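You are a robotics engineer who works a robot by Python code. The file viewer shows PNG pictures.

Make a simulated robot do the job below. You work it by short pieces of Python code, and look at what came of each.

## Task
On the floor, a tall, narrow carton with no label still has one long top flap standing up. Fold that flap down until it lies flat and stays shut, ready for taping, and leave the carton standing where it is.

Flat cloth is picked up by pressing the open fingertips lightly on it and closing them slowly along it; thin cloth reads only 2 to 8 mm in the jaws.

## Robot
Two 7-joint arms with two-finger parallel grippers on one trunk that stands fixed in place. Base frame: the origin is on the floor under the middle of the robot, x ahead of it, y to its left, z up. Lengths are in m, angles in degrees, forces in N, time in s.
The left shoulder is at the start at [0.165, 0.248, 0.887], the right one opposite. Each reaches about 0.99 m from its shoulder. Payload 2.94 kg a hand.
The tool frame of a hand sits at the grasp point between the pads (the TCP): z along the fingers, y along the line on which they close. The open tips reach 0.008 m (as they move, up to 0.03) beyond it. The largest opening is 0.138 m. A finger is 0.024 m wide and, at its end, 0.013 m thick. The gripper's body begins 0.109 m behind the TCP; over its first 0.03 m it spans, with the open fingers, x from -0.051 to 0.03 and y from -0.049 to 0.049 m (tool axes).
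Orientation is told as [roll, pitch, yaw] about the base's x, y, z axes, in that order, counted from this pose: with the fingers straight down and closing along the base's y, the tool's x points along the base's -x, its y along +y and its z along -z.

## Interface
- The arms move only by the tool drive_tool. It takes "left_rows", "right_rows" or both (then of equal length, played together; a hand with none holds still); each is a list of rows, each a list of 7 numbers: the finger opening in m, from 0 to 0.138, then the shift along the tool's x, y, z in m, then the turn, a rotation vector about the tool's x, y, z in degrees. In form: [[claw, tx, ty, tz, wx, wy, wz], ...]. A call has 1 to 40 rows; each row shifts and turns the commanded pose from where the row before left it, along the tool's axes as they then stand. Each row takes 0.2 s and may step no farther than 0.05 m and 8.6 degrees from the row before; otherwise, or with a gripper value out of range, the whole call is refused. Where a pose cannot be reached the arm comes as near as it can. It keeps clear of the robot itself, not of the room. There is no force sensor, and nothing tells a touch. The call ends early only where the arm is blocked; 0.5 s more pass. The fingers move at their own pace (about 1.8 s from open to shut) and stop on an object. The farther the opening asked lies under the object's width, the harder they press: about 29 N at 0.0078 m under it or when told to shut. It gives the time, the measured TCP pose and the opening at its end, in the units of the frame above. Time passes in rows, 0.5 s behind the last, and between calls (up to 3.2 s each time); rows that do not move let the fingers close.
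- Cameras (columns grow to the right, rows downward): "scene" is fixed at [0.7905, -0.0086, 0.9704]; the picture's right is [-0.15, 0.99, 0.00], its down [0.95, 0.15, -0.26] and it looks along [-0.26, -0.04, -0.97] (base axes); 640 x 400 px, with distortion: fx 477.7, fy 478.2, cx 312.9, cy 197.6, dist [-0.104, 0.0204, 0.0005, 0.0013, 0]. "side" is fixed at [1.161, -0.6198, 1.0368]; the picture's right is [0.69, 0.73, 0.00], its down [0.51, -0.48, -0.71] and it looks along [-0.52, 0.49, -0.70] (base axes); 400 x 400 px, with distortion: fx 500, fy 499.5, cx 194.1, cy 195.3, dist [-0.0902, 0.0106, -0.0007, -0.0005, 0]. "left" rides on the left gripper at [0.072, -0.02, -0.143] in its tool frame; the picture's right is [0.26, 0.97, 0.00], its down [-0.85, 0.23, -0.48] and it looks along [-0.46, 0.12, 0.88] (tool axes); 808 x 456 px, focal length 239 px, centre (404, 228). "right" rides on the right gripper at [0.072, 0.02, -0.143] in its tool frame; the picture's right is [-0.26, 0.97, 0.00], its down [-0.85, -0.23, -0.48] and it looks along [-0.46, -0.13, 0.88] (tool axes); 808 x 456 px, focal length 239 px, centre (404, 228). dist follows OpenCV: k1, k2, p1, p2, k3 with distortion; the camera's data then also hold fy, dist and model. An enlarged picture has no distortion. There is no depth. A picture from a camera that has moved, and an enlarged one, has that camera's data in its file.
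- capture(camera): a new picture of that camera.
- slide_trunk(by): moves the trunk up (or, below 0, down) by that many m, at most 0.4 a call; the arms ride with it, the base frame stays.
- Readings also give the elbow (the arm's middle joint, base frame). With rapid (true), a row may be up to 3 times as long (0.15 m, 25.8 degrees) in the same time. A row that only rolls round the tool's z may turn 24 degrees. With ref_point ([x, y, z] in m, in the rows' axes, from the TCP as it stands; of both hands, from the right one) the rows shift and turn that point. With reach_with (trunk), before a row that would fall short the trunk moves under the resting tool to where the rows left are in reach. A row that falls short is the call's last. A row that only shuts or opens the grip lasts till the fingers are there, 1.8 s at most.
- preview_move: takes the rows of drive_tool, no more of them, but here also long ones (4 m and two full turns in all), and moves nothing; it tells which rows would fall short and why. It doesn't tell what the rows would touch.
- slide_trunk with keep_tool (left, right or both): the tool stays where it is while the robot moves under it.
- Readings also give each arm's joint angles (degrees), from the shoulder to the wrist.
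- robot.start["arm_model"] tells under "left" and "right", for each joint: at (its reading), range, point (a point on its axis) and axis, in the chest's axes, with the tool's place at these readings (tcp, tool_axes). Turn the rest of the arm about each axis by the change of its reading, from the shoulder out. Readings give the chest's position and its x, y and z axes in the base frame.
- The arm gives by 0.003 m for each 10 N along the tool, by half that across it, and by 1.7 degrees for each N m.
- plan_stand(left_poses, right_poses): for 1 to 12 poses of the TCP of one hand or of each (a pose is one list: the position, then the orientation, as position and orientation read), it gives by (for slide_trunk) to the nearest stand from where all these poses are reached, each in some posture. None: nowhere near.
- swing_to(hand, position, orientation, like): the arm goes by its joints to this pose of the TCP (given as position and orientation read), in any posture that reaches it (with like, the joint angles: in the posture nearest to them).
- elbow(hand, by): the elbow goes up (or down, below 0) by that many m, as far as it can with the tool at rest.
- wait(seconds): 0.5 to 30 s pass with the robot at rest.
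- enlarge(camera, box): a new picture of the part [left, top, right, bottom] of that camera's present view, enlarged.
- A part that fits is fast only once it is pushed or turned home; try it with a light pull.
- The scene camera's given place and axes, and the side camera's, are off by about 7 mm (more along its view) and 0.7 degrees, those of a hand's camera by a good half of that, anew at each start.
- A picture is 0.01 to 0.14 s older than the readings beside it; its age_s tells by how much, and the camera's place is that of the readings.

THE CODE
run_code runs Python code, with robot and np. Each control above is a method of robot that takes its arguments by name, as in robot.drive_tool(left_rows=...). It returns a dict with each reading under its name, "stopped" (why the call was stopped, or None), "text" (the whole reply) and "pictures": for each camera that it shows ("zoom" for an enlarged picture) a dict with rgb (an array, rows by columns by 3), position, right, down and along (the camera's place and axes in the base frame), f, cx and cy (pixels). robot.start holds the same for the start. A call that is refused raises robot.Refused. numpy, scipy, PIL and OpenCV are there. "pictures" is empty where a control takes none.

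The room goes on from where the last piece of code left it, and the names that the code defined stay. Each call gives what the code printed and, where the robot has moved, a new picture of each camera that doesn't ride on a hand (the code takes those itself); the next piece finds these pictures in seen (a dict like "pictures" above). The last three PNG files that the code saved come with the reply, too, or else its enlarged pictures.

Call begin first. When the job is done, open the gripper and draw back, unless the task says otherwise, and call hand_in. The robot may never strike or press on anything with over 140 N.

Request:
begin()

```text
The code runs in /workdir/runs/start0.
clock: 0.0
left_position: [0.5302, 0.1144, 0.3772]
left_orientation: [0.1, 0.1, 0.1]
left_grip_width: 0.1379
left_joint angles: [26.3, -4.8, -18.6, 110.4, -5.4, -115.0, 24.2]
left_elbow: [0.2067, 0.1917, 0.5182]
right_position: [0.5344, -0.2662, 0.384]
right_orientation: [0.1, -0.1, 0.0]
right_grip_width: 0.1381
right_joint angles: [32.7, 51.9, -37.3, 123.7, 44.8, -93.6, 57.9]
right_elbow: [0.2764, -0.5125, 0.644]
trunk travel left (down, up): [-0.067, 0.667]
chest position: [0.1373, -0.0008, 0.8967]
chest axes: [[0.9246, 0.0001, -0.381], [0.0, 1.0, 0.0003], [0.381, -0.0003, 0.9246]]
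at 0 s; pictures: scene, side
```

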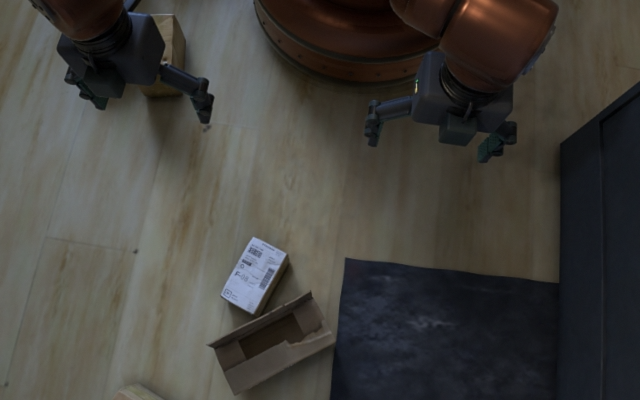

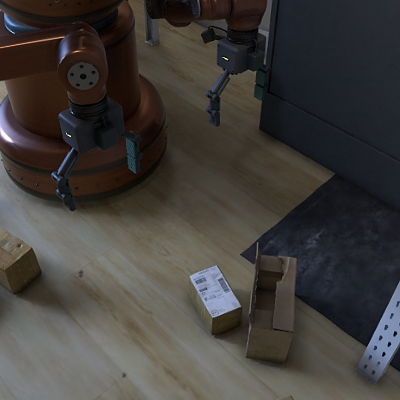

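```python
print(robot.start.keys())
for k,v in robot.start.items():
    if k not in ('pictures',): print(k, v)
a=robot.enlarge(camera='scene', box=[190,260,350,400])
b=robot.enlarge(camera='side', box=[180,225,330,375])
print(a['text'],b['text'])
print({k:v for k,v in a['pictures']['zoom'].items() if k!='rgb'})
```

```text
dict_keys(['stopped', 'text', 'clock', 'left_position', 'left_orientation', 'left_grip_width', 'left_joint angles', 'left_elbow', 'right_position', 'right_orientation', 'right_grip_width', 'right_joint angles', 'right_elbow', 'trunk travel left (down, up)', 'chest position', 'chest axes', 'pictures', 'arm_model'])
stopped None
text clock: 0.0
left_position: [0.5302, 0.1144, 0.3772]
left_orientation: [0.1, 0.1, 0.1]
left_grip_width: 0.1379
left_joint angles: [26.3, -4.8, -18.6, 110.4, -5.4, -115.0, 24.2]
left_elbow: [0.2067, 0.1917, 0.5182]
right_position: [0.5344, -0.2662, 0.384]
right_orientation: [0.1, -0.1, 0.0]
right_grip_width: 0.1381
right_joint angles: [32.7, 51.9, -37.3, 123.7, 44.8, -93.6, 57.9]
right_elbow: [0.2764, -0.5125, 0.644]
trunk travel left (down, up): [-0.067, 0.667]
chest position: [0.1373, -0.0008, 0.8967]
chest axes: [[0.9246, 0.0001, -0.381], [0.0, 1.0, 0.0003], [0.381, -0.0003, 0.9246]]
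clock 0.0
left_position [0.5302, 0.1144, 0.3772]
left_orientation [0.1, 0.1, 0.1]
left_grip_width 0.1379
left_joint angles [26.3, -4.8, -18.6, 110.4, -5.4, -115.0, 24.2]
left_elbow [0.2067, 0.1917, 0.5182]
right_position [0.5344, -0.2662, 0.384]
right_orientation [0.1, -0.1, 0.0]
right_grip_width 0.1381
right_joint angles [32.7, 51.9, -37.3, 123.7, 44.8, -93.6, 57.9]
right_elbow [0.2764, -0.5125, 0.644]
trunk travel left (down, up) [-0.067, 0.667]
chest position [0.1373, -0.0008, 0.8967]
chest axes [[0.9246, 0.0001, -0.381], [0.0, 1.0, 0.0003], [0.381, -0.0003, 0.9246]]
arm_model {'left': {'at': [26.28, -4.84, -18.6, 110.42, -5.41, -115.01, 24.19], 'range': [[-66.0, 170.0], [-23.0, 147.0], [-147.0, 147.0], [2.0, 144.0], [-164.0, 164.0], [-115.0, 115.0], [-172.0, 172.0]], 'point': [[0.0196, 0.1752, -0.0001], [0.0292, 0.2485, 0.0021], [0.0754, 0.2358, -0.0995], [0.2083, 0.1923, -0.3235], [0.296, 0.1431, -0.2677], [0.4626, 0.1156, -0.0916], [0.4835, 0.1156, -0.1424]], 'axis': [[0.0, -0.9554, -0.2953], [0.8965, -0.1308, 0.4234], [-0.4108, 0.1129, 0.9047], [-0.4434, -0.8918, -0.0901], [-0.6032, 0.3712, -0.7059], [-0.3789, -0.9122, -0.1559], [-0.3809, 0.0002, 0.9246]], 'slides': [False, False, False, False, False, False, False], 'tcp': [0.5605, 0.1155, -0.3292], 'tool_axes': [[-0.9246, -0.0001, -0.3809], [0.0, 1.0, -0.0002], [0.3809, -0.0002, -0.9246]]}, 'right': {'at': [32.67, 51.94, -37.35, 123.67, 44.78, -93.63, 57.89], 'range': [[-66.0, 170.0], [-23.0, 147.0], [-147.0, 147.0], [2.0, 144.0], [-164.0, 164.0], [-115.0, 115.0], [-172.0, 172.0]], 'point': [[0.0195, -0.1747, 0.0], [0.0313, -0.2476, 0.0034], [0.0811, -0.3317, -0.0519], [0.2245, -0.5117, -0.1813], [0.3028, -0.4289, -0.1658], [0.4637, -0.265, -0.0835], [0.4847, -0.2651, -0.1343]], 'axis': [[-0.0003, -0.9553, 0.2958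], [-0.8416, -0.1595, -0.516], [0.4436, -0.7492, -0.4919], [0.2656, -0.4143, 0.8705], [0.4665, 0.8455, 0.26], [0.7828, -0.5315, 0.3237], [0.3815, -0.0011, -0.9244]], 'slides': [False, False, False, False, False, False, False], 'tcp': [0.5618, -0.2653, -0.321], 'tool_axes': [[-0.9244, 0.0, -0.3815], [0.0004, 1.0, -0.001], [0.3815, -0.0011, -0.9244]]}}
2.74 times; it has an f, cx and cy of its own 2.60 times; it has an f, cx and cy of its own
{'position': array([ 0.7905, -0.0086,  0.9704]), 'right': array([-0.1542,  0.988 ,  0.    ]), 'down': array([ 0.9535,  0.1488, -0.2619]), 'along': array([-0.2588, -0.0404, -0.9651]), 'f': 1307.8, 'cx': 441.2, 'cy': -171.1, 'age_s': 0.016}
at 0 s; pictures: 002_zoom.png, 003_zoom.png
```

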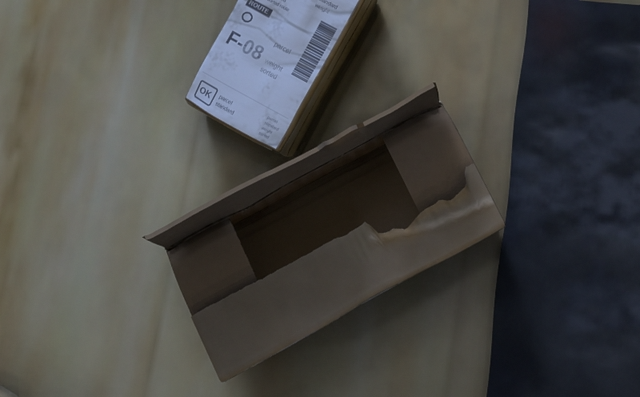

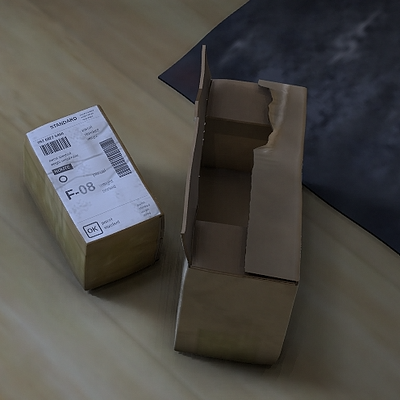

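```python
import cv2
from PIL import Image
from scipy.spatial.transform import Rotation as R
def save(p,name,s=2,g=0.6):
    im=p['rgb'] if isinstance(p,dict) else p
    im=(255*(im/255.)**g).astype(np.uint8)
    im=cv2.resize(im,None,fx=s,fy=s,interpolation=cv2.INTER_CUBIC)
    Image.fromarray(im).save(name)
A=robot.enlarge(camera='scene', box=[195,280,350,400])['pictures']['zoom']
B=robot.enlarge(camera='side', box=[205,235,335,370])['pictures']['zoom']
save(A,'a.png');save(B,'b.png',2.5)
print(A['rgb'].shape,B['rgb'].shape)
for p in (A,B): print({k:v for k,v in p.items() if k!='rgb'})
```

```text
(397, 640, 3) (400, 400, 3)
{'position': array([ 0.7905, -0.0086,  0.9704]), 'right': array([-0.1542,  0.988 ,  0.    ]), 'down': array([ 0.9535,  0.1488, -0.2619]), 'along': array([-0.2588, -0.0404, -0.9651]), 'f': 1519.0, 'cx': 452.5, 'cy': -262.6, 'age_s': 0.016}
{'position': array([ 1.161 , -0.6198,  1.0368]), 'right': array([0.6884, 0.7254, 0.    ]), 'down': array([ 0.5087, -0.4827, -0.7129]), 'along': array([-0.5171,  0.4907, -0.7012]), 'f': 1442.7, 'cx': -23.2, 'cy': -114.8, 'age_s': 0.029}
at 0 s; pictures: a.png, b.png
```

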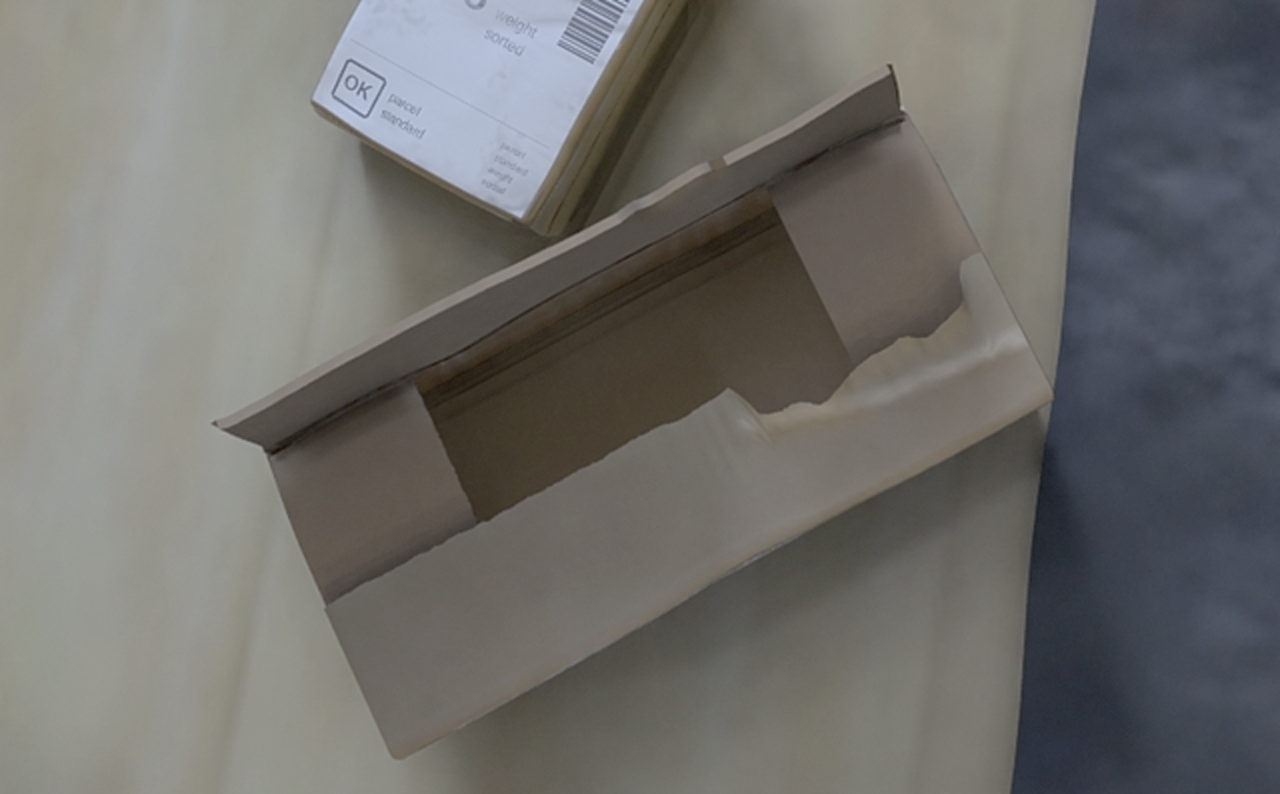

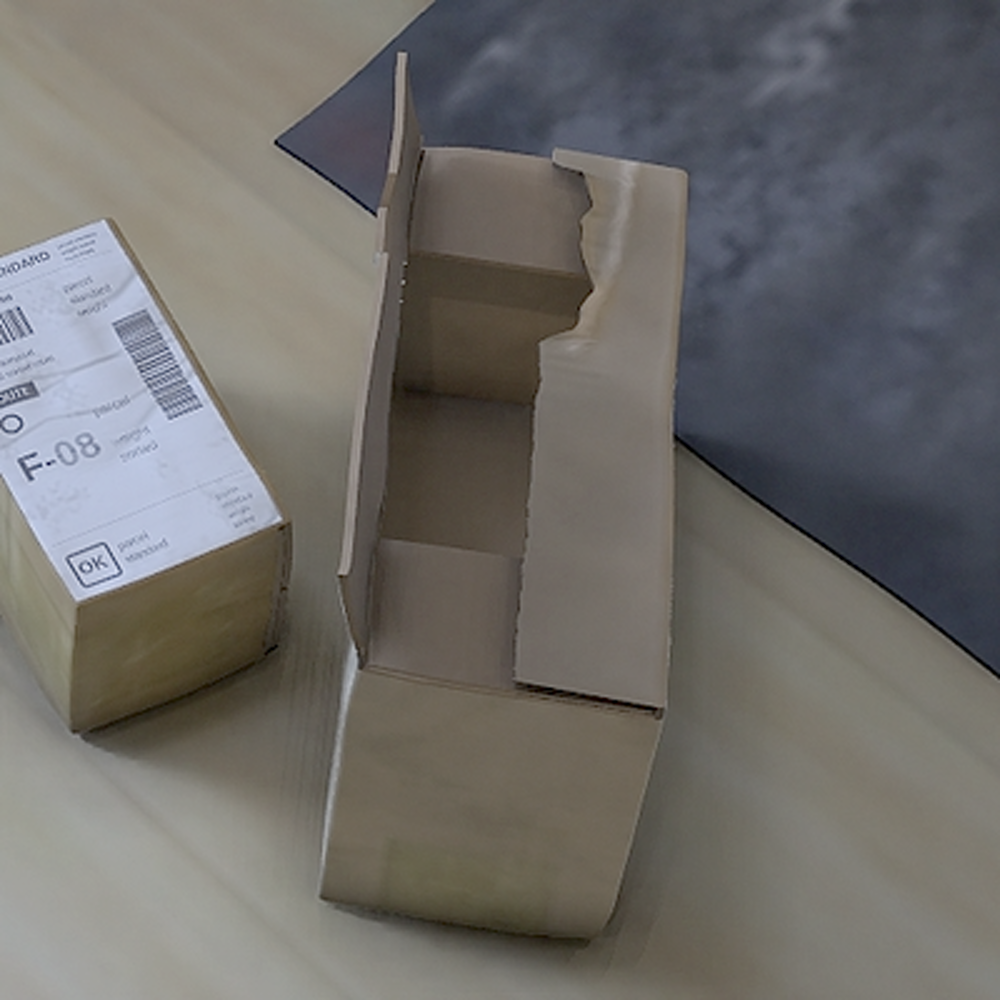

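```python
def ray(p,u,v,s=1):
    u=(u+.5)/s-.5; v=(v+.5)/s-.5
    d=np.array(p['along'])+np.array(p['right'])*(u-p['cx'])/p['f']+np.array(p['down'])*(v-p['cy'])/p['f']
    return np.array(p['position']),d/np.linalg.norm(d)
def tri(*rays):
    M=np.zeros((3,3));b=np.zeros(3)
    for o,d in rays:
        P=np.eye(3)-np.outer(d,d);M+=P;b+=P@o
    x=np.linalg.solve(M,b)
    return x,[round(float(np.linalg.norm(np.cross(x-o,d))),4) for o,d in rays]
def onz(r,z):
    o,d=r;return o+d*(z-o[2])/d[2]
def proj(p,x):
    d=np.array(x)-p['position'];z=d@p['along']
    return np.array([p['cx']+p['f']*(d@p['right'])/z,p['cy']+p['f']*(d@p['down'])/z])
np.set_printoptions(precision=4,suppress=True)
pts={'tipR':((215,424),(343,573)),'tipL':((890,66),(402,53)),'hR':((268,452),(362,667)),'hL':((905,115),(423,149)),
'fR':((397,759),(665,710)),'fL':((1052,396),(686,170)),'eR':((326,606),(515,682)),'eL':((978,253),(555,150)),'notch':((728,389),(540,343)),
'lab1':((312,101),(77,601)),'lab2':((524,220),(282,521)),'mR':((414,381),(380,539))}
P={}
for k,(a,b) in pts.items():
    P[k],e=tri(ray(A,*a,2),ray(B,*b,2.5));print(k,P[k],e)
print(onz(ray(B,320,898,2.5),0),onz(ray(B,600,938,2.5),0),onz(ray(B,75,733,2.5),0),onz(ray(B,277,650,2.5),0))
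```

```text
tipR [ 0.8469 -0.1727  0.1823] [0.0008, 0.0008]
tipL [ 0.7348 -0.021   0.1805] [0.0009, 0.0009]
hR [ 0.8545 -0.1672  0.1366] [0.0004, 0.0004]
hL [ 0.744  -0.0156  0.137 ] [0.001, 0.001]
fR [ 0.9222 -0.1185  0.1404] [0.0007, 0.0007]
fL [0.8093 0.0333 0.1436] [0.0009, 0.0009]
eR [ 0.8888 -0.1433  0.1431] [0.0007, 0.0007]
eL [0.7766 0.0089 0.1449] [0.0009, 0.0009]
notch [ 0.8204 -0.0505  0.1438] [0.0007, 0.0007]
lab1 [ 0.7622 -0.1854  0.0824] [0.0001, 0.0001]
lab2 [ 0.7854 -0.1192  0.0814] [0.0002, 0.0002]
mR [ 0.8309 -0.1329  0.1378] [0.0002, 0.0002]
[ 0.8527 -0.1674  0.    ] [ 0.9203 -0.1152  0.    ] [ 0.7612 -0.1823  0.    ] [ 0.7852 -0.1137  0.    ]
at 0 s; pictures: none, as the robot has not moved
```

```python
L=robot.capture(camera='left')['pictures']['left'];Rr=robot.capture(camera='right')['pictures']['right']
save(L,'l.png',1.5);save(Rr,'r.png',1.5)
S=robot.enlarge(camera='side',box=[0,0,400,400])['pictures']['zoom'];save(S,'s.png',2.5)
print({k:v for k,v in L.items() if k!='rgb'})
print(onz(ray(S,375,378),0))
```

```text
{'position': array([0.459 , 0.0957, 0.5205]), 'right': array([-0.2606,  0.9655, -0.0009]), 'down': array([0.8491, 0.2296, 0.4757]), 'along': array([ 0.4595,  0.1231, -0.8796]), 'f': 239.3, 'cx': 404.0, 'cy': 228.0, 'age_s': 0.037}
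[ 1.0897 -0.0008  0.    ]
at 0 s; pictures: l.png, r.png, s.png
```

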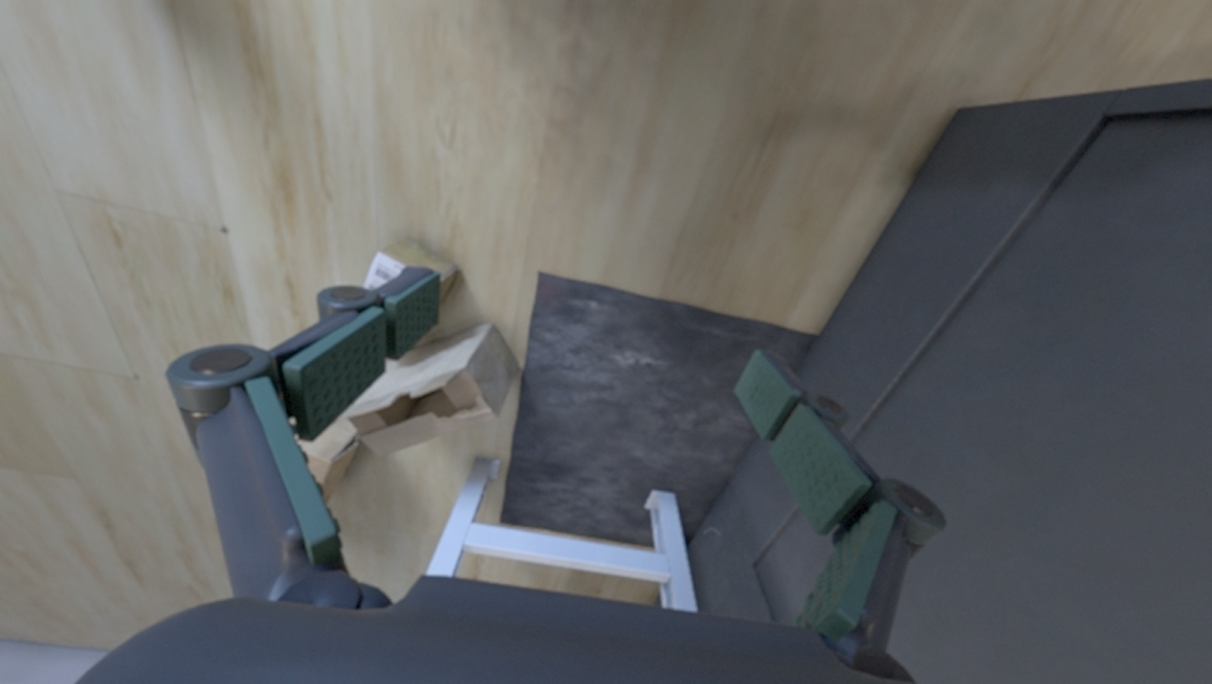

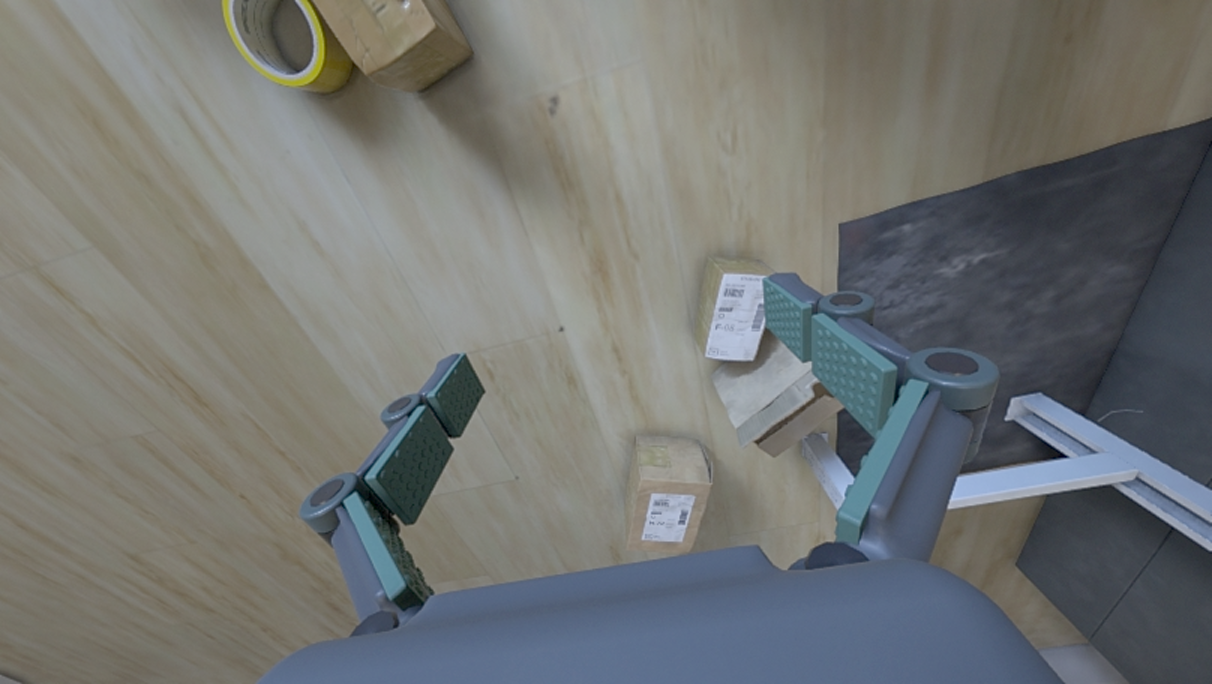

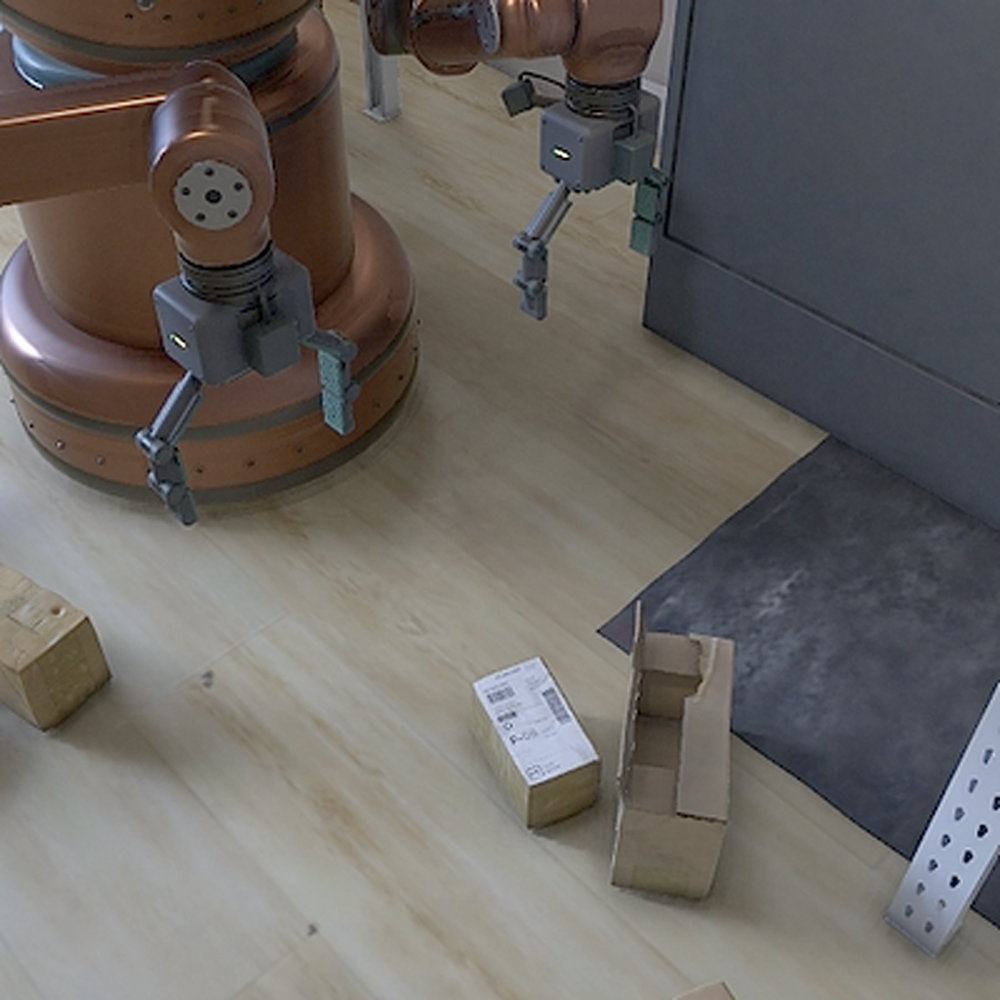

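```python
R0=np.diag([-1.,1,-1])
def ori2R(o): return R.from_euler('xyz',o,degrees=True).as_matrix()@R0
def R2ori(M): return R.from_matrix(M@R0.T).as_euler('xyz',degrees=True)
O=(P['hR']+P['hL'])/2
u=P['hL']-P['hR']+P['fL']-P['fR'];u[2]=0;u/=np.linalg.norm(u)
n=np.array([u[1],-u[0],0]);Z=np.array([0,0,1.])
print(O,u,n)
def C(a,b,z): return np.array([O[0],O[1],0])+a*u+b*n+z*Z
def toC(x): d=np.array(x)-[O[0],O[1],0];return np.array([d@u,d@n,d[2]])
for k in P: print(k,toC(P[k]))
def frame(z,y):
    z=np.array(z,float);z/=np.linalg.norm(z);y=np.array(y,float);y-=z*(y@z);y/=np.linalg.norm(y)
    return np.column_stack([np.cross(y,z),y,z])
def pose(p,M): return [float(x) for x in list(p)+list(R2ori(M))]
for a in (20,35,50):
  for b in (0,15,30):
    for h in (0.11,):
        zt=-u*np.sin(np.radians(a))-Z*np.cos(np.radians(a))
        zt=zt*np.cos(np.radians(b))+n*np.sin(np.radians(b))
        M=frame(zt,n)
        try:
            r=robot.plan_stand(left_poses=[pose(C(0.085,0.0415,h),M)]);print(a,b,h,r['text'])
        except Exception as e: print(a,b,h,e)
```

```text
[ 0.7992 -0.0914  0.1368] [-0.5927  0.8054  0.    ] [0.8054 0.5927 0.    ]
tipR [-0.0937 -0.0098  0.1823]
tipL [ 0.0949 -0.0101  0.1805]
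hR [-0.0938 -0.0005  0.1366]
hL [0.0938 0.0005 0.137 ]
fR [-0.0947  0.083   0.1404]
fL [0.0945 0.0821 0.1436]
eR [-0.0949  0.0414  0.1431]
eL [0.0942 0.0412 0.1449]
notch [0.0204 0.0413 0.1438]
lab1 [-0.0537 -0.0855  0.0824]
lab2 [-0.0142 -0.0276  0.0814]
mR [-0.0522  0.0009  0.1378]
20 0 0.11 by: None
20 15 0.11 by: None
20 30 0.11 by: None
35 0 0.11 by: None
35 15 0.11 by: None
35 30 0.11 by: None
50 0 0.11 by: None
50 15 0.11 by: None
50 30 0.11 by: None
at 0 s; pictures: scene, side
```

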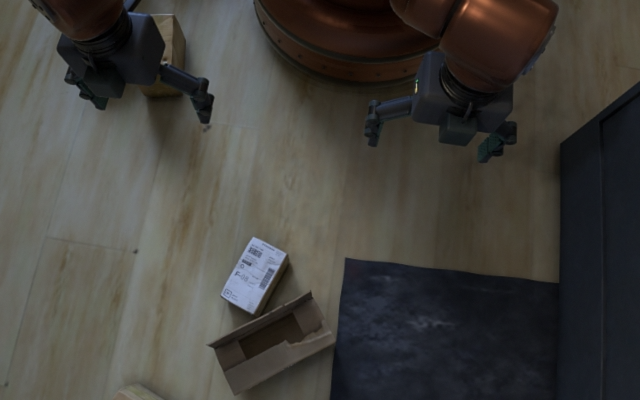

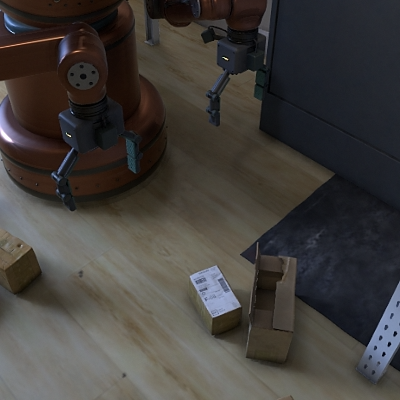

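```python
r=robot.slide_trunk(by=-0.066);print(r['text']);last=r
```

```text
clock: 1.6
left_position: [0.5312, 0.1149, 0.3116]
left_orientation: [0.1, 0.2, 0.1]
left_grip_width: 0.1379
left_joint angles: [27.2, -7.9, -17.3, 114.6, -11.1, -115.4, 20.2]
left_elbow: [0.2029, 0.1726, 0.4497]
right_position: [0.5348, -0.2658, 0.3195]
right_orientation: [0.2, -0.1, 0.0]
right_grip_width: 0.1381
right_joint angles: [30.1, 48.7, -30.4, 128.2, 40.0, -98.3, 55.4]
right_elbow: [0.2685, -0.5041, 0.5501]
trunk travel left (down, up): [-0.001, 0.733]
chest position: [0.1692, 0.0001, 0.83]
chest axes: [[0.8817, 0.0002, -0.4719], [0.0, 1.0, 0.0004], [0.4719, -0.0004, 0.8817]]
at 2 s; pictures: scene, side
```

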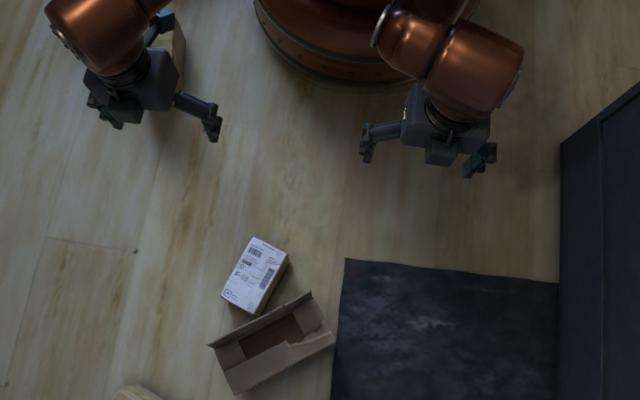

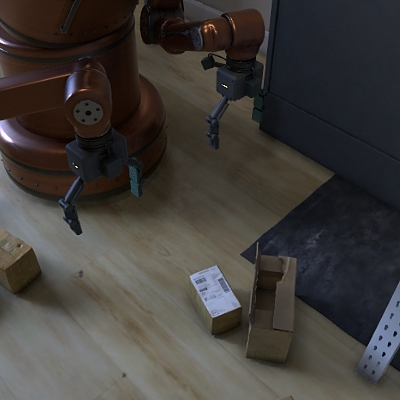

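```python
from scipy.optimize import least_squares
AM=robot.start['arm_model']
def fk(h,q,st=None,allp=False):
    st=st or last
    m=AM[h];Rm=np.eye(3);t=np.zeros(3);ps=[]
    for i in range(7):
        p=np.array(m['point'][i]);ax=np.array(m['axis'][i]);ax=ax/np.linalg.norm(ax)
        ps.append(Rm@p+t)
        Ri=R.from_rotvec(ax*np.radians(q[i]-m['at'][i])).as_matrix()
        t=t+Rm@(p-Ri@p);Rm=Rm@Ri
    Cx=np.array(st['chest axes']).T;c=np.array(st['chest position'])
    pos=Cx@(Rm@np.array(m['tcp'])+t)+c;M=Cx@Rm@np.array(m['tool_axes']).T
    if allp: return pos,M,[Cx@p+c for p in ps]
    return pos,M
for h in('left','right'):
    p,M,ps=fk(h,last[h+'_joint angles'],allp=True);print(p,R2ori(M),np.array(ps))
def ik(h,p,M,q0=None):
    rg=np.array(AM[h]['range']);q0=np.clip(q0 if q0 is not None else last[h+'_joint angles'],rg[:,0]+1,rg[:,1]-1)
    def f(q):
        a,b=fk(h,q);return np.r_[(a-p)*100,R.from_matrix(b@M.T).as_rotvec()*30,(q-q0)*1e-4]
    s=least_squares(f,q0,bounds=(rg[:,0],rg[:,1]),max_nfev=60)
    return s.x,np.linalg.norm(s.fun[:3])/100,np.degrees(np.linalg.norm(s.fun[3:6])/30)
for a in (20,35,50):
  for b in (0,15,30):
        zt=-u*np.sin(np.radians(a))-Z*np.cos(np.radians(a))
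        zt=zt*np.cos(np.radians(b))+n*np.sin(np.radians(b))
        M=frame(zt,n)
        print(a,b,ik('left',C(0.085,0.0415,0.12),M))
```

```text
[0.5294 0.116  0.3124] [-0.0127  0.1572  0.    ] [[0.1864 0.1753 0.8207]
 [0.1963 0.2486 0.8182]
 [0.19   0.2298 0.7076]
 [0.2038 0.1728 0.4501]
 [0.308  0.128  0.4692]
 [0.5301 0.1162 0.5694]
 [0.5299 0.1161 0.5145]]
[ 0.5334 -0.2648  0.3188] [0.1329 0.0619 0.0508] [[ 0.1864 -0.1746  0.8207]
 [ 0.1974 -0.2476  0.8181]
 [ 0.2106 -0.3282  0.7409]
 [ 0.267  -0.5012  0.5496]
 [ 0.3478 -0.4197  0.5417]
 [ 0.5336 -0.2654  0.5758]
 [ 0.5336 -0.2653  0.5208]]
20 0 (array([ 64.9225,   2.0111, -26.9872,  36.6839,  27.8002, -49.5639,
       -25.4641]), np.float64(2.228184096642356e-06), np.float64(0.0001935813798118312))
20 15 (array([ 58.5792,   2.3617, -38.2929,  43.5103,   5.1535, -45.1099,
         0.0628]), np.float64(1.3068020636953898e-06), np.float64(0.00011191290241575774))
20 30 (array([ 59.5664,   2.3271, -55.6038,  37.4939, -13.2712, -44.6145,
        31.0471]), np.float64(2.524292898973539e-07), np.float64(2.0827874802004557e-05))
35 0 (array([ 56.1066,   6.5771, -26.2012,  48.1887,  37.3636, -39.0944,
       -34.236 ]), np.float64(9.472475806288669e-07), np.float64(7.997382477028724e-05))
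35 15 (array([ 50.0769,   3.1298, -30.3306,  49.7117,   2.2414, -29.831 ,
        -4.3961]), np.float64(4.6979239378334854e-07), np.float64(3.658706172075811e-05))
35 30 (array([ 50.9286,   2.6535, -41.577 ,  39.098 , -39.2899, -28.2286,
        44.5736]), np.float64(1.1489433324987175e-07), np.float64(1.641962059027862e-05))
50 0 (array([ 52.7419,   8.0398, -20.6798,  48.0156,  61.7411, -29.7189,
       -61.2013]), np.float64(4.1729809462420773e-07), np.float64(4.481299616057136e-05))
50 15 (array([ 46.8721,   5.1578, -31.0691,  47.4183,   8.0762,  -9.3993,
        -6.1221]), np.float64(6.561610364558593e-08), np.float64(8.665947482274265e-06))
50 30 (array([  49.3105,    5.1447,  -30.0105,   31.818 , -106.2525,  -12.9034,
        108.8319]), np.float64(3.3235823685304034e-06), np.float64(0.00040101503131209117))
at 2 s; pictures: none, as the robot has not moved
```

```python
def meas(h,st=None):
    st=st or last
    return np.array(st[h+'_position']),ori2R(st[h+'_orientation'])
cmd={h:meas(h) for h in('left','right')}
grip={'left':0.138,'right':0.138}
def mkrows(h,way,g=None,step=0.03,ang=6,start=None):
    p0,M0=start or cmd[h];rows=[];g=grip[h] if g is None else g
    for p1,M1 in way:
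        rv=R.from_matrix(M0.T@M1).as_rotvec()
        N=max(1,int(np.ceil(max(np.linalg.norm(p1-p0)/step,np.degrees(np.linalg.norm(rv))/ang)-1e-9)))
        Mi=M0.copy();dR=R.from_rotvec(rv/N).as_matrix()
        for i in range(N):
            rows.append([float(g)]+[float(x) for x in Mi.T@(p1-p0)/N]+[float(x) for x in np.degrees(rv/N)]);Mi=Mi@dR
        p0,M0=p1,M1
    return rows
def prev(h,way,**k):
    r=robot.preview_move(**{h+'_rows':mkrows(h,way,**k)});print(r['text']);return r
def report(h):
    p,M=meas(h);print(h,'carton-frame',toC(p),'err',p-cmd[h][0],'ang err %.2f'%np.degrees(R.from_matrix(M@cmd[h][1].T).magnitude()),'grip',last[h+'_grip_width'],last[h+'_joint angles'],'t',last['clock'],'stopped',last['stopped'])
def go(h,way,g=None,**k):
    global last
    rows=mkrows(h,way,g=g,**k)
    if g is not None: grip[h]=g
    for i in range(0,len(rows),40):
        last=robot.drive_tool(**{h+'_rows':rows[i:i+40]})
        if last['stopped']: print(last['text']);break
    cmd[h]=way[-1]
    report(h)
    if last['stopped']: cmd[h]=meas(h)
a=np.radians(58)
zl=-u*np.sin(a)-Z*np.cos(a);ML=frame(zl,n)
GL=C(0.078,0.0415,0.098)
print(ik('left',GL,ML),ik('left',GL-0.1*zl,ML))
prev('left',[(GL-0.11*zl+0.05*Z,ML),(GL-0.08*zl,ML),(GL,ML)])
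```

```text
(array([  63.287 ,    4.3737,    0.5667,   20.2668,   89.9788,  -33.9536,
       -109.267 ]), np.float64(0.006273897309067557), np.float64(0.6181890779907243)) (array([ 38.5976,  15.3649, -16.5723,  68.7037,  71.1563, -33.7249,
       -68.7137]), np.float64(4.941727218426733e-07), np.float64(5.8576147706578024e-05))
left hand would fall short: row 19 (row 19: the arm is stretched; short by 0.006 m and 0.0 degrees; no clear posture reaches the last pose from here; with reach_with the robot looks for a place from which the rows are in reach)
at 2 s; pictures: scene, side
```

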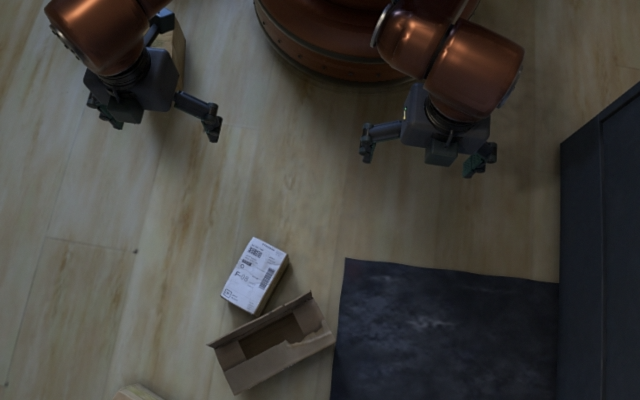

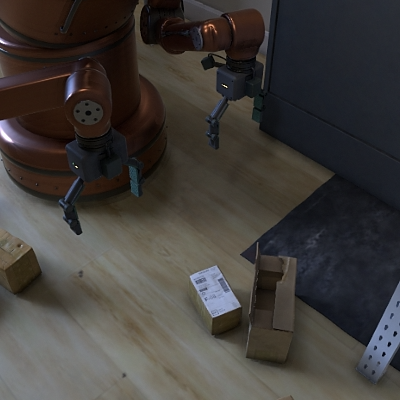

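```python
a=np.radians(49)
zl=-u*np.sin(a)-Z*np.cos(a);ML=frame(zl,n)
GL=C(0.082,0.0415,0.102)
print(ik('left',GL,ML))
r=prev('left',[(GL-0.11*zl+0.05*Z,ML),(GL-0.08*zl,ML),(GL,ML)])
if 'short' not in r['text']:
    go('left',[(GL-0.11*zl+0.05*Z,ML),(GL-0.08*zl,ML)])
    L=robot.capture(camera='left')['pictures']['left'];save(L,'l.png',1.5)
```

```text
(array([ 56.9066,   6.7398, -20.5494,  38.7258,  68.5091, -27.8298,
       -68.7571]), np.float64(3.4749988930192224e-06), np.float64(0.00029854735155910623))
every row is in reach
left carton-frame [0.1428 0.0404 0.1536] err [-0.0012 -0.0003 -0.0009] ang err 0.19 grip 0.1379 [41.1, 14.0, -20.8, 70.4, 50.9, -36.9, -47.8] t 5.1 stopped None
at 5 s; pictures: scene, side, l.png
```

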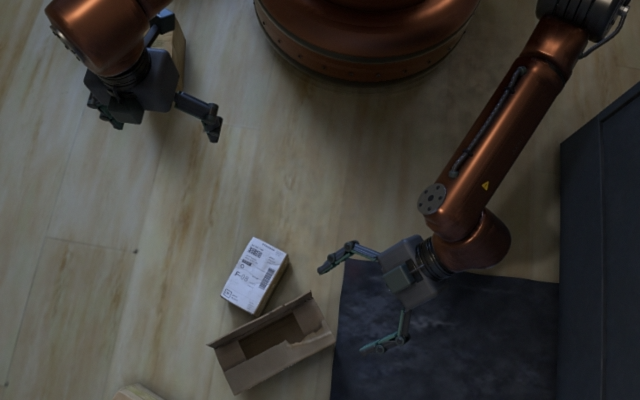

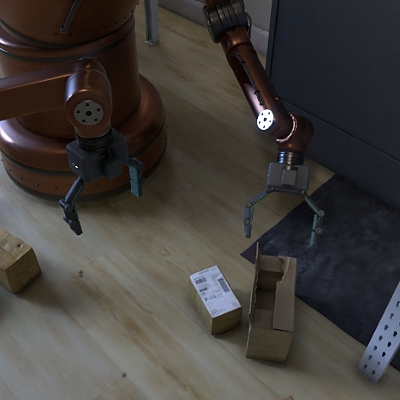

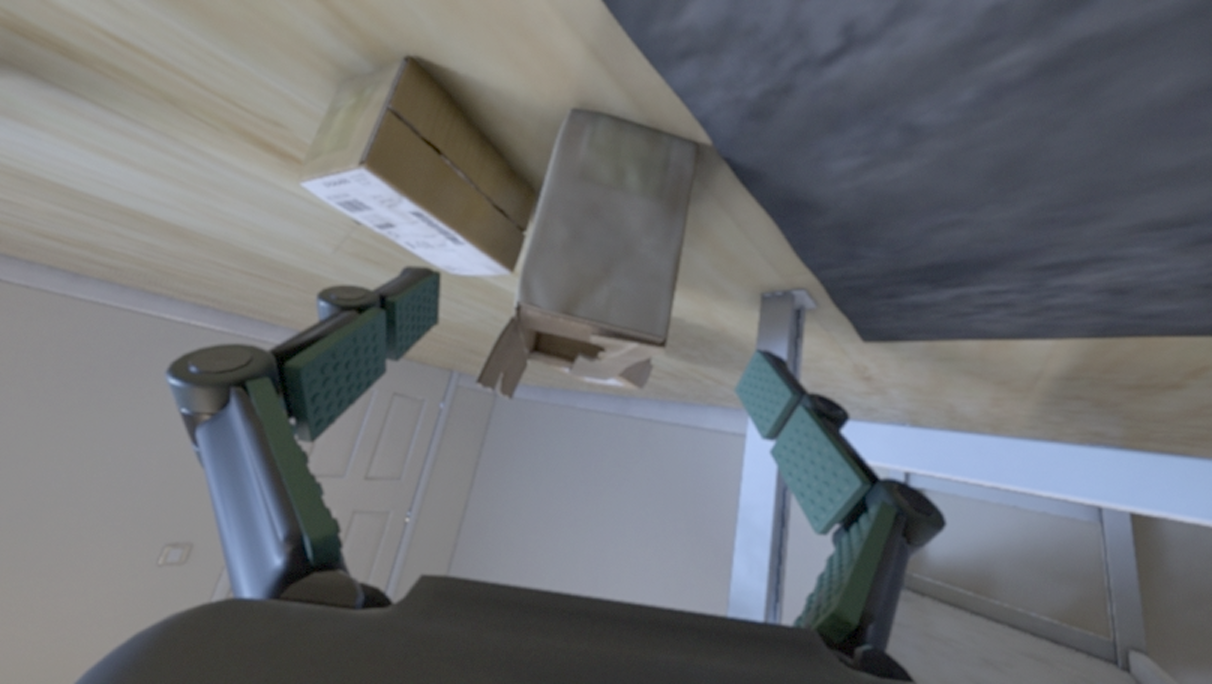

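```python
def onu(r,a):
    o,d=r;return o+d*(a-toC(o)[0])/(d@u)
for k,px in {'hL':(519,305),'fL':(665,345),'tipL':(478,381),'b1':(573,108),'b2':(697,142)}.items():
    r=ray(L,*px,1.5);print(k,toC(onu(r,0.094)), toC(onz(r,0)) if k[0]=='b' else '')
for k,px in {'hL':(519,305),'fL':(665,345),'tipL':(478,381)}.items():
    x,e=tri(ray(A,*pts[k][0],2),ray(B,*pts[k][1],2.5),ray(L,*px,1.5));print(k,toC(x),e)
t=np.radians(25)
zr=n*np.sin(t)-Z*np.cos(t);MR=frame(zr,u)
way=[(C(-0.01,-0.07,0.27),MR)]
prev('right',way+[(C(-0.01,-0.03,0.19),MR),(C(-0.01,0.03,0.15),MR)],g=0)
go('right',way,g=0.0)
last=robot.drive_tool(right_rows=[[0,0,0,0,0,0,0]]*3);report('right')
Rr=robot.capture(camera='right')['pictures']['right'];save(Rr,'r.png',1.5)
B2=robot.enlarge(camera='side', box=[160,170,360,370])['pictures']['zoom'];save(B2,'b.png',2.5)
A2=robot.enlarge(camera='scene', box=[120,200,440,400])['pictures']['zoom'];save(A2,'a.png',2)
```

```text
hL [ 0.094  -0.006   0.1371] 
fL [0.094  0.0833 0.1394] 
tipL [ 0.094  -0.0163  0.184 ] 
b1 [ 0.094  -0.0061 -0.0034] [ 0.0975 -0.0057 -0.    ]
b2 [ 0.094   0.0812 -0.0081] [0.1021 0.0789 0.    ]
hL [ 0.0941 -0.0017  0.137 ] [0.0011, 0.0032, 0.0043]
fL [0.0956 0.0824 0.1406] [0.0015, 0.0013, 0.0007]
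tipL [ 0.0945 -0.012   0.1831] [0.0013, 0.0032, 0.0042]
every row is in reach
right carton-frame [-0.0083 -0.0692  0.2728] err [-0.0004  0.0019  0.0028] ang err 0.34 grip 0.0 [47.8, 40.8, -42.5, 104.2, 30.3, -65.1, 20.0] t 9.6 stopped None
right carton-frame [-0.0063 -0.0687  0.2738] err [-0.0012  0.0038  0.0038] ang err 0.27 grip 0.0 [46.6, 41.4, -42.1, 107.6, 28.2, -66.3, 21.5] t 11.6 stopped None
at 12 s; pictures: scene, side, r.png, b.png, a.png
```

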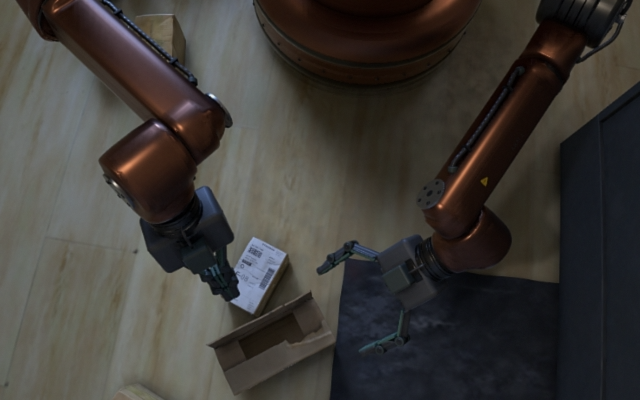

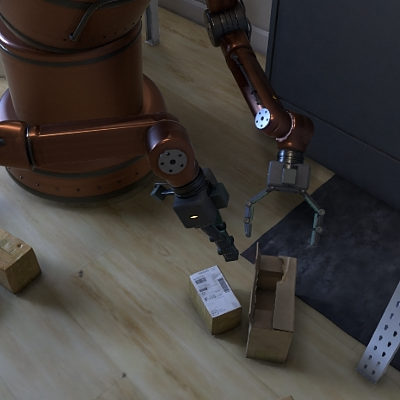

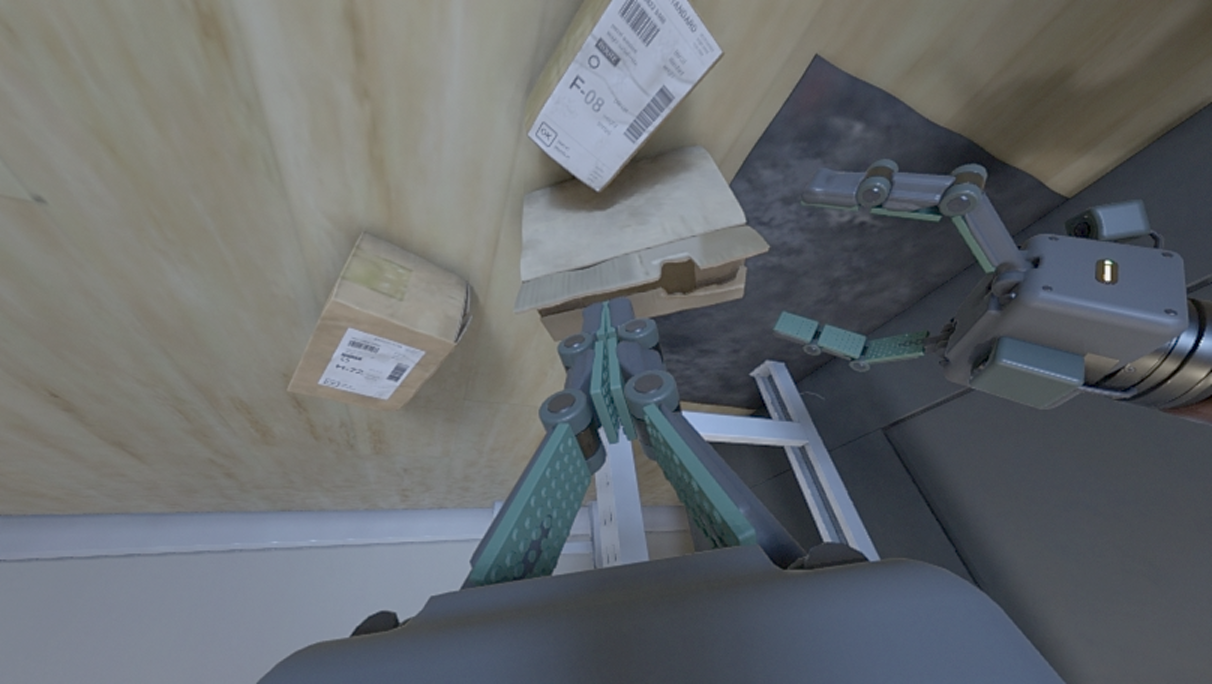

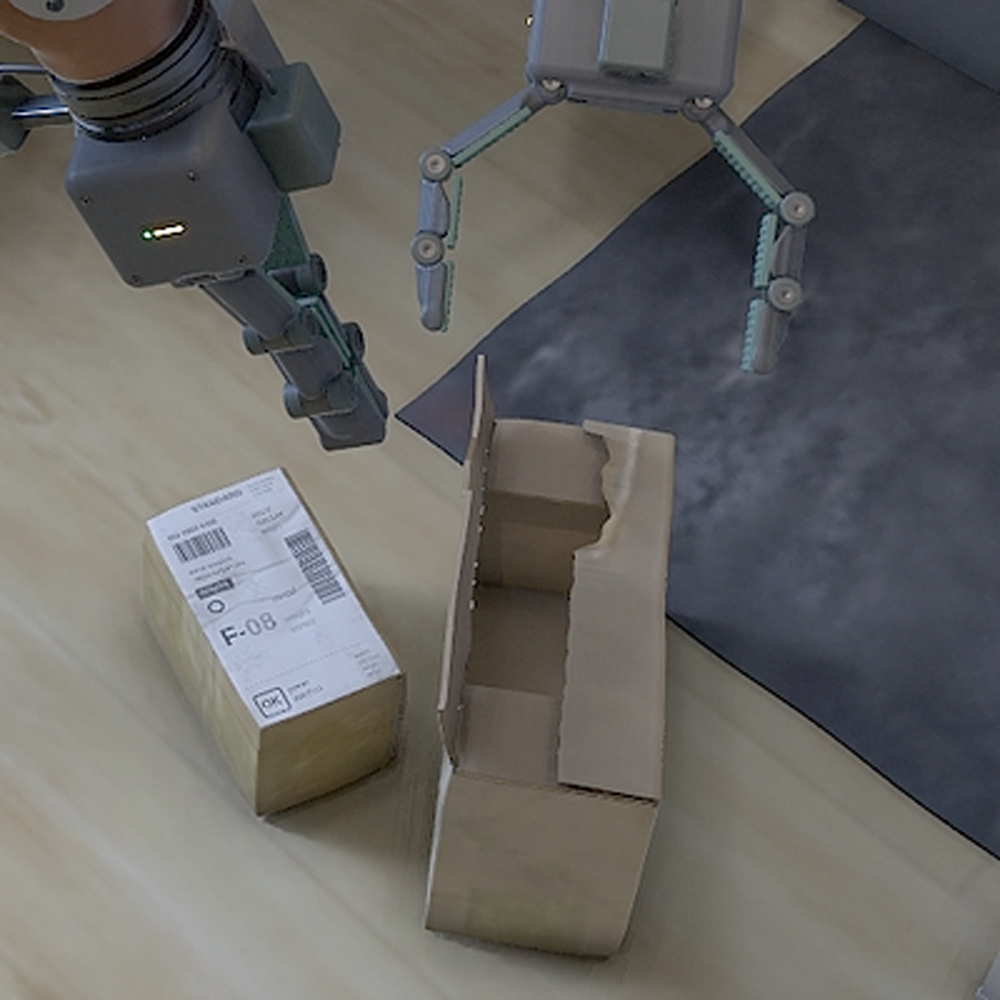

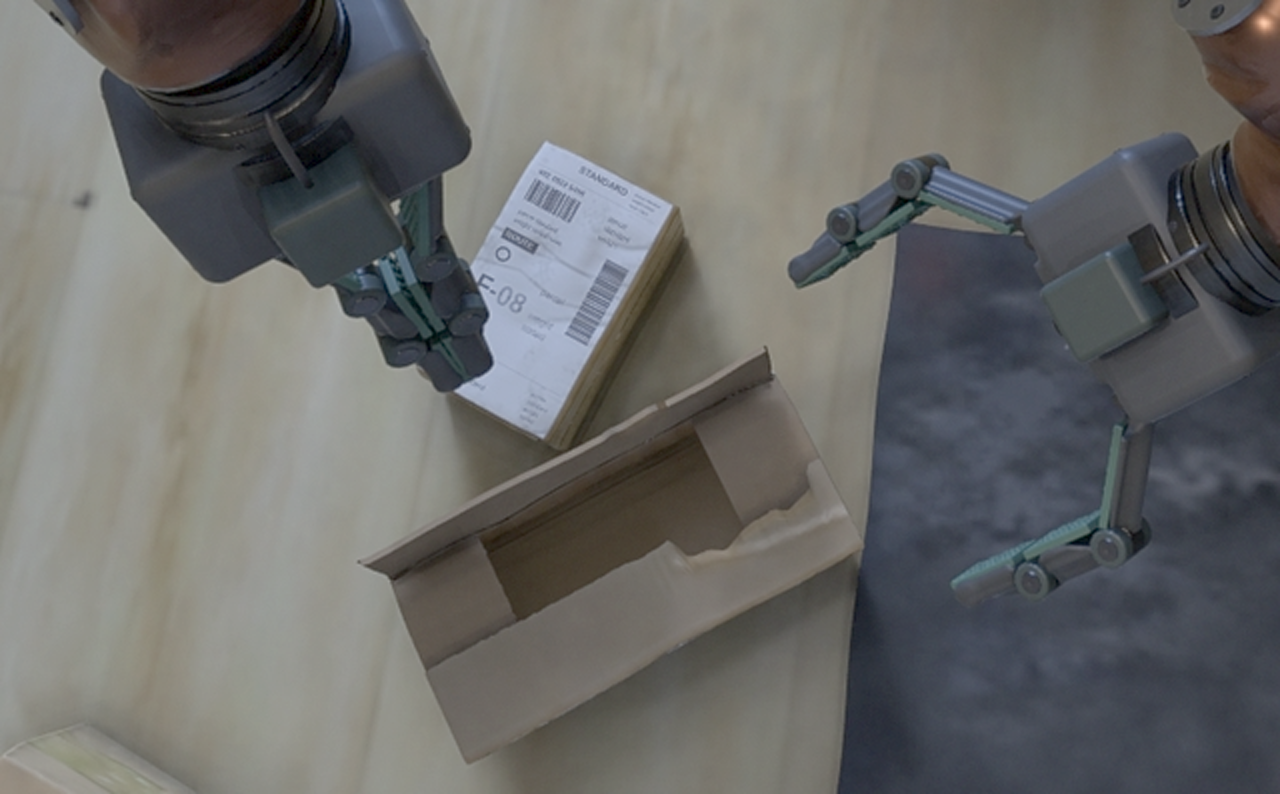

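```python
last=robot.wait(seconds=1);report('right');report('left')
p,M=meas('right')
o,d=ray(Rr,606,299,1.5);ot=M.T@(o-p);dt=M.T@d
print('hand cam', ot+dt*(0.012-ot[0])/dt[0], ot+dt*(0-ot[1])/dt[1])
x,e=tri(ray(A2,446,391,2),ray(B2,383,441,2.5));print(M.T@(x-p),e)
p,M=meas('left')
x,e=tri(ray(A2,800,288,2),ray(B2,445,331,2.5));print(M.T@(x-p),e)
x,e=tri(ray(A2,952,584,2),ray(B2,744,371,2.5));print(M.T@(x-p),e)
x1,e=tri(ray(A2,841,222,2),ray(B2,427,247,2.5));print(M.T@(x1-p),e)
x2,e=tri(ray(A2,1032,581,2),ray(B2,785,294,2.5));print(M.T@(x2-p),e)
x1,e=tri(ray(A2,908,178,2),ray(B2,434,164,2.5));print(M.T@(x1-p),e)
x2,e=tri(ray(A2,1109,547,2),ray(B2,798,208,2.5));print(M.T@(x2-p),e)
for k,px in {'hR':(522,280),'tipR':(514,312),'tipL':(769,247),'hL':(746,224)}.items():
    x,e=tri(ray(A,*pts[k][0],2),ray(B,*pts[k][1],2.5),ray(Rr,*px,1.5));print(k,toC(x),e)
```

```text
right carton-frame [-0.0088 -0.0691  0.2705] err [0.     0.0015 0.0005] ang err 0.15 grip 0.0 [47.4, 41.1, -42.1, 105.3, 29.8, -65.3, 20.3] t 12.6 stopped None
left carton-frame [0.1403 0.0409 0.1599] err [ 0.0007 -0.002   0.0054] ang err 1.25 grip 0.1379 [36.7, 14.3, -20.0, 80.3, 45.4, -38.2, -45.1] t 12.6 stopped None
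hand cam [0.012  0.0059 0.0108] [-0.0091  0.      0.0668]
[-0.0154 -0.0143  0.0211] [0.001, 0.001]
[-0.0173 -0.0679  0.0123] [0.0003, 0.0003]
[-0.0167  0.0704  0.0121] [0.0001, 0.0001]
[-0.0209 -0.0816 -0.0256] [0.0009, 0.0009]
[-0.018   0.0834 -0.0255] [0.0013, 0.0013]
[-0.0194 -0.0829 -0.0648] [0.0004, 0.0004]
[-0.0182  0.0841 -0.0658] [0.0019, 0.0019]
hR [-0.0899  0.0007  0.1325] [0.0048, 0.0013, 0.0059]
tipR [-0.0901 -0.0088  0.1786] [0.0046, 0.0011, 0.0054]
tipL [ 0.0994 -0.0106  0.1805] [0.0044, 0.0038, 0.0075]
hL [0.0984 0.0002 0.1373] [0.0046, 0.0041, 0.008]
at 13 s; pictures: scene, side
```

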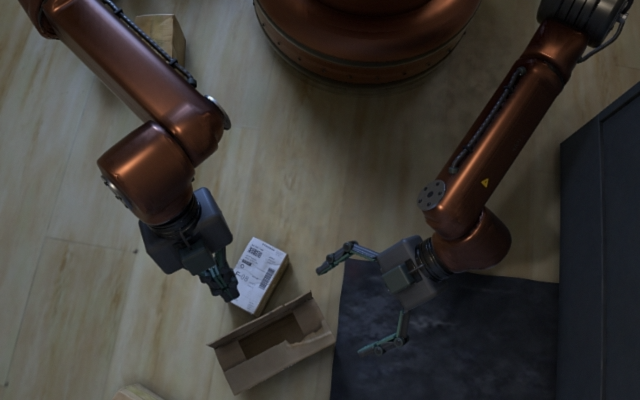

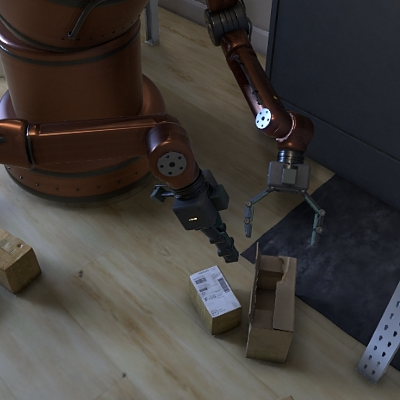

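```python
print(last['text'])
last=robot.wait(seconds=2);print(last['text']);report('right');report('left')
```

```text
clock: 12.6
left_position: [0.749, 0.0458, 0.1599]
left_orientation: [0.8, -50.0, -54.8]
left_grip_width: 0.1379
left_joint angles: [36.7, 14.3, -20.0, 80.3, 45.4, -38.2, -45.1]
left_elbow: [0.288, 0.3018, 0.4567]
right_position: [0.7488, -0.1395, 0.2705]
right_orientation: [0.0, -25.0, 36.5]
right_grip_width: 0.0
right_joint angles: [47.4, 41.1, -42.1, 105.3, 29.8, -65.3, 20.3]
right_elbow: [0.3644, -0.4384, 0.5383]
trunk travel left (down, up): [-0.001, 0.733]
chest position: [0.2177, -0.0007, 0.8294]
chest axes: [[0.8536, 0.0001, -0.521], [0.0, 1.0, 0.0002], [0.521, -0.0001, 0.8536]]
clock: 14.6
left_position: [0.7483, 0.0473, 0.1575]
left_orientation: [0.4, -49.5, -54.2]
left_grip_width: 0.1379
left_joint angles: [35.9, 14.4, -20.0, 81.6, 44.6, -38.3, -44.4]
left_elbow: [0.2817, 0.3055, 0.4567]
right_position: [0.7481, -0.1396, 0.2718]
right_orientation: [-0.1, -24.8, 36.8]
right_grip_width: 0.0
right_joint angles: [46.9, 41.4, -42.1, 106.8, 28.8, -66.0, 20.9]
right_elbow: [0.362, -0.4387, 0.5386]
trunk travel left (down, up): [-0.001, 0.733]
chest position: [0.2237, -0.0001, 0.8283]
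chest axes: [[0.8483, 0.0001, -0.5296], [0.0, 1.0, 0.0001], [0.5296, -0.0001, 0.8483]]
right carton-frame [-0.0085 -0.0697  0.2718] err [-0.0007  0.0014  0.0018] ang err 0.46 grip 0.0 [46.9, 41.4, -42.1, 106.8, 28.8, -66.0, 20.9] t 14.6 stopped None
left carton-frame [0.1419 0.0412 0.1575] err [ 0.     -0.0005  0.003 ] ang err 0.62 grip 0.1379 [35.9, 14.4, -20.0, 81.6, 44.6, -38.3, -44.4] t 14.6 stopped None
at 15 s; pictures: scene, side
```

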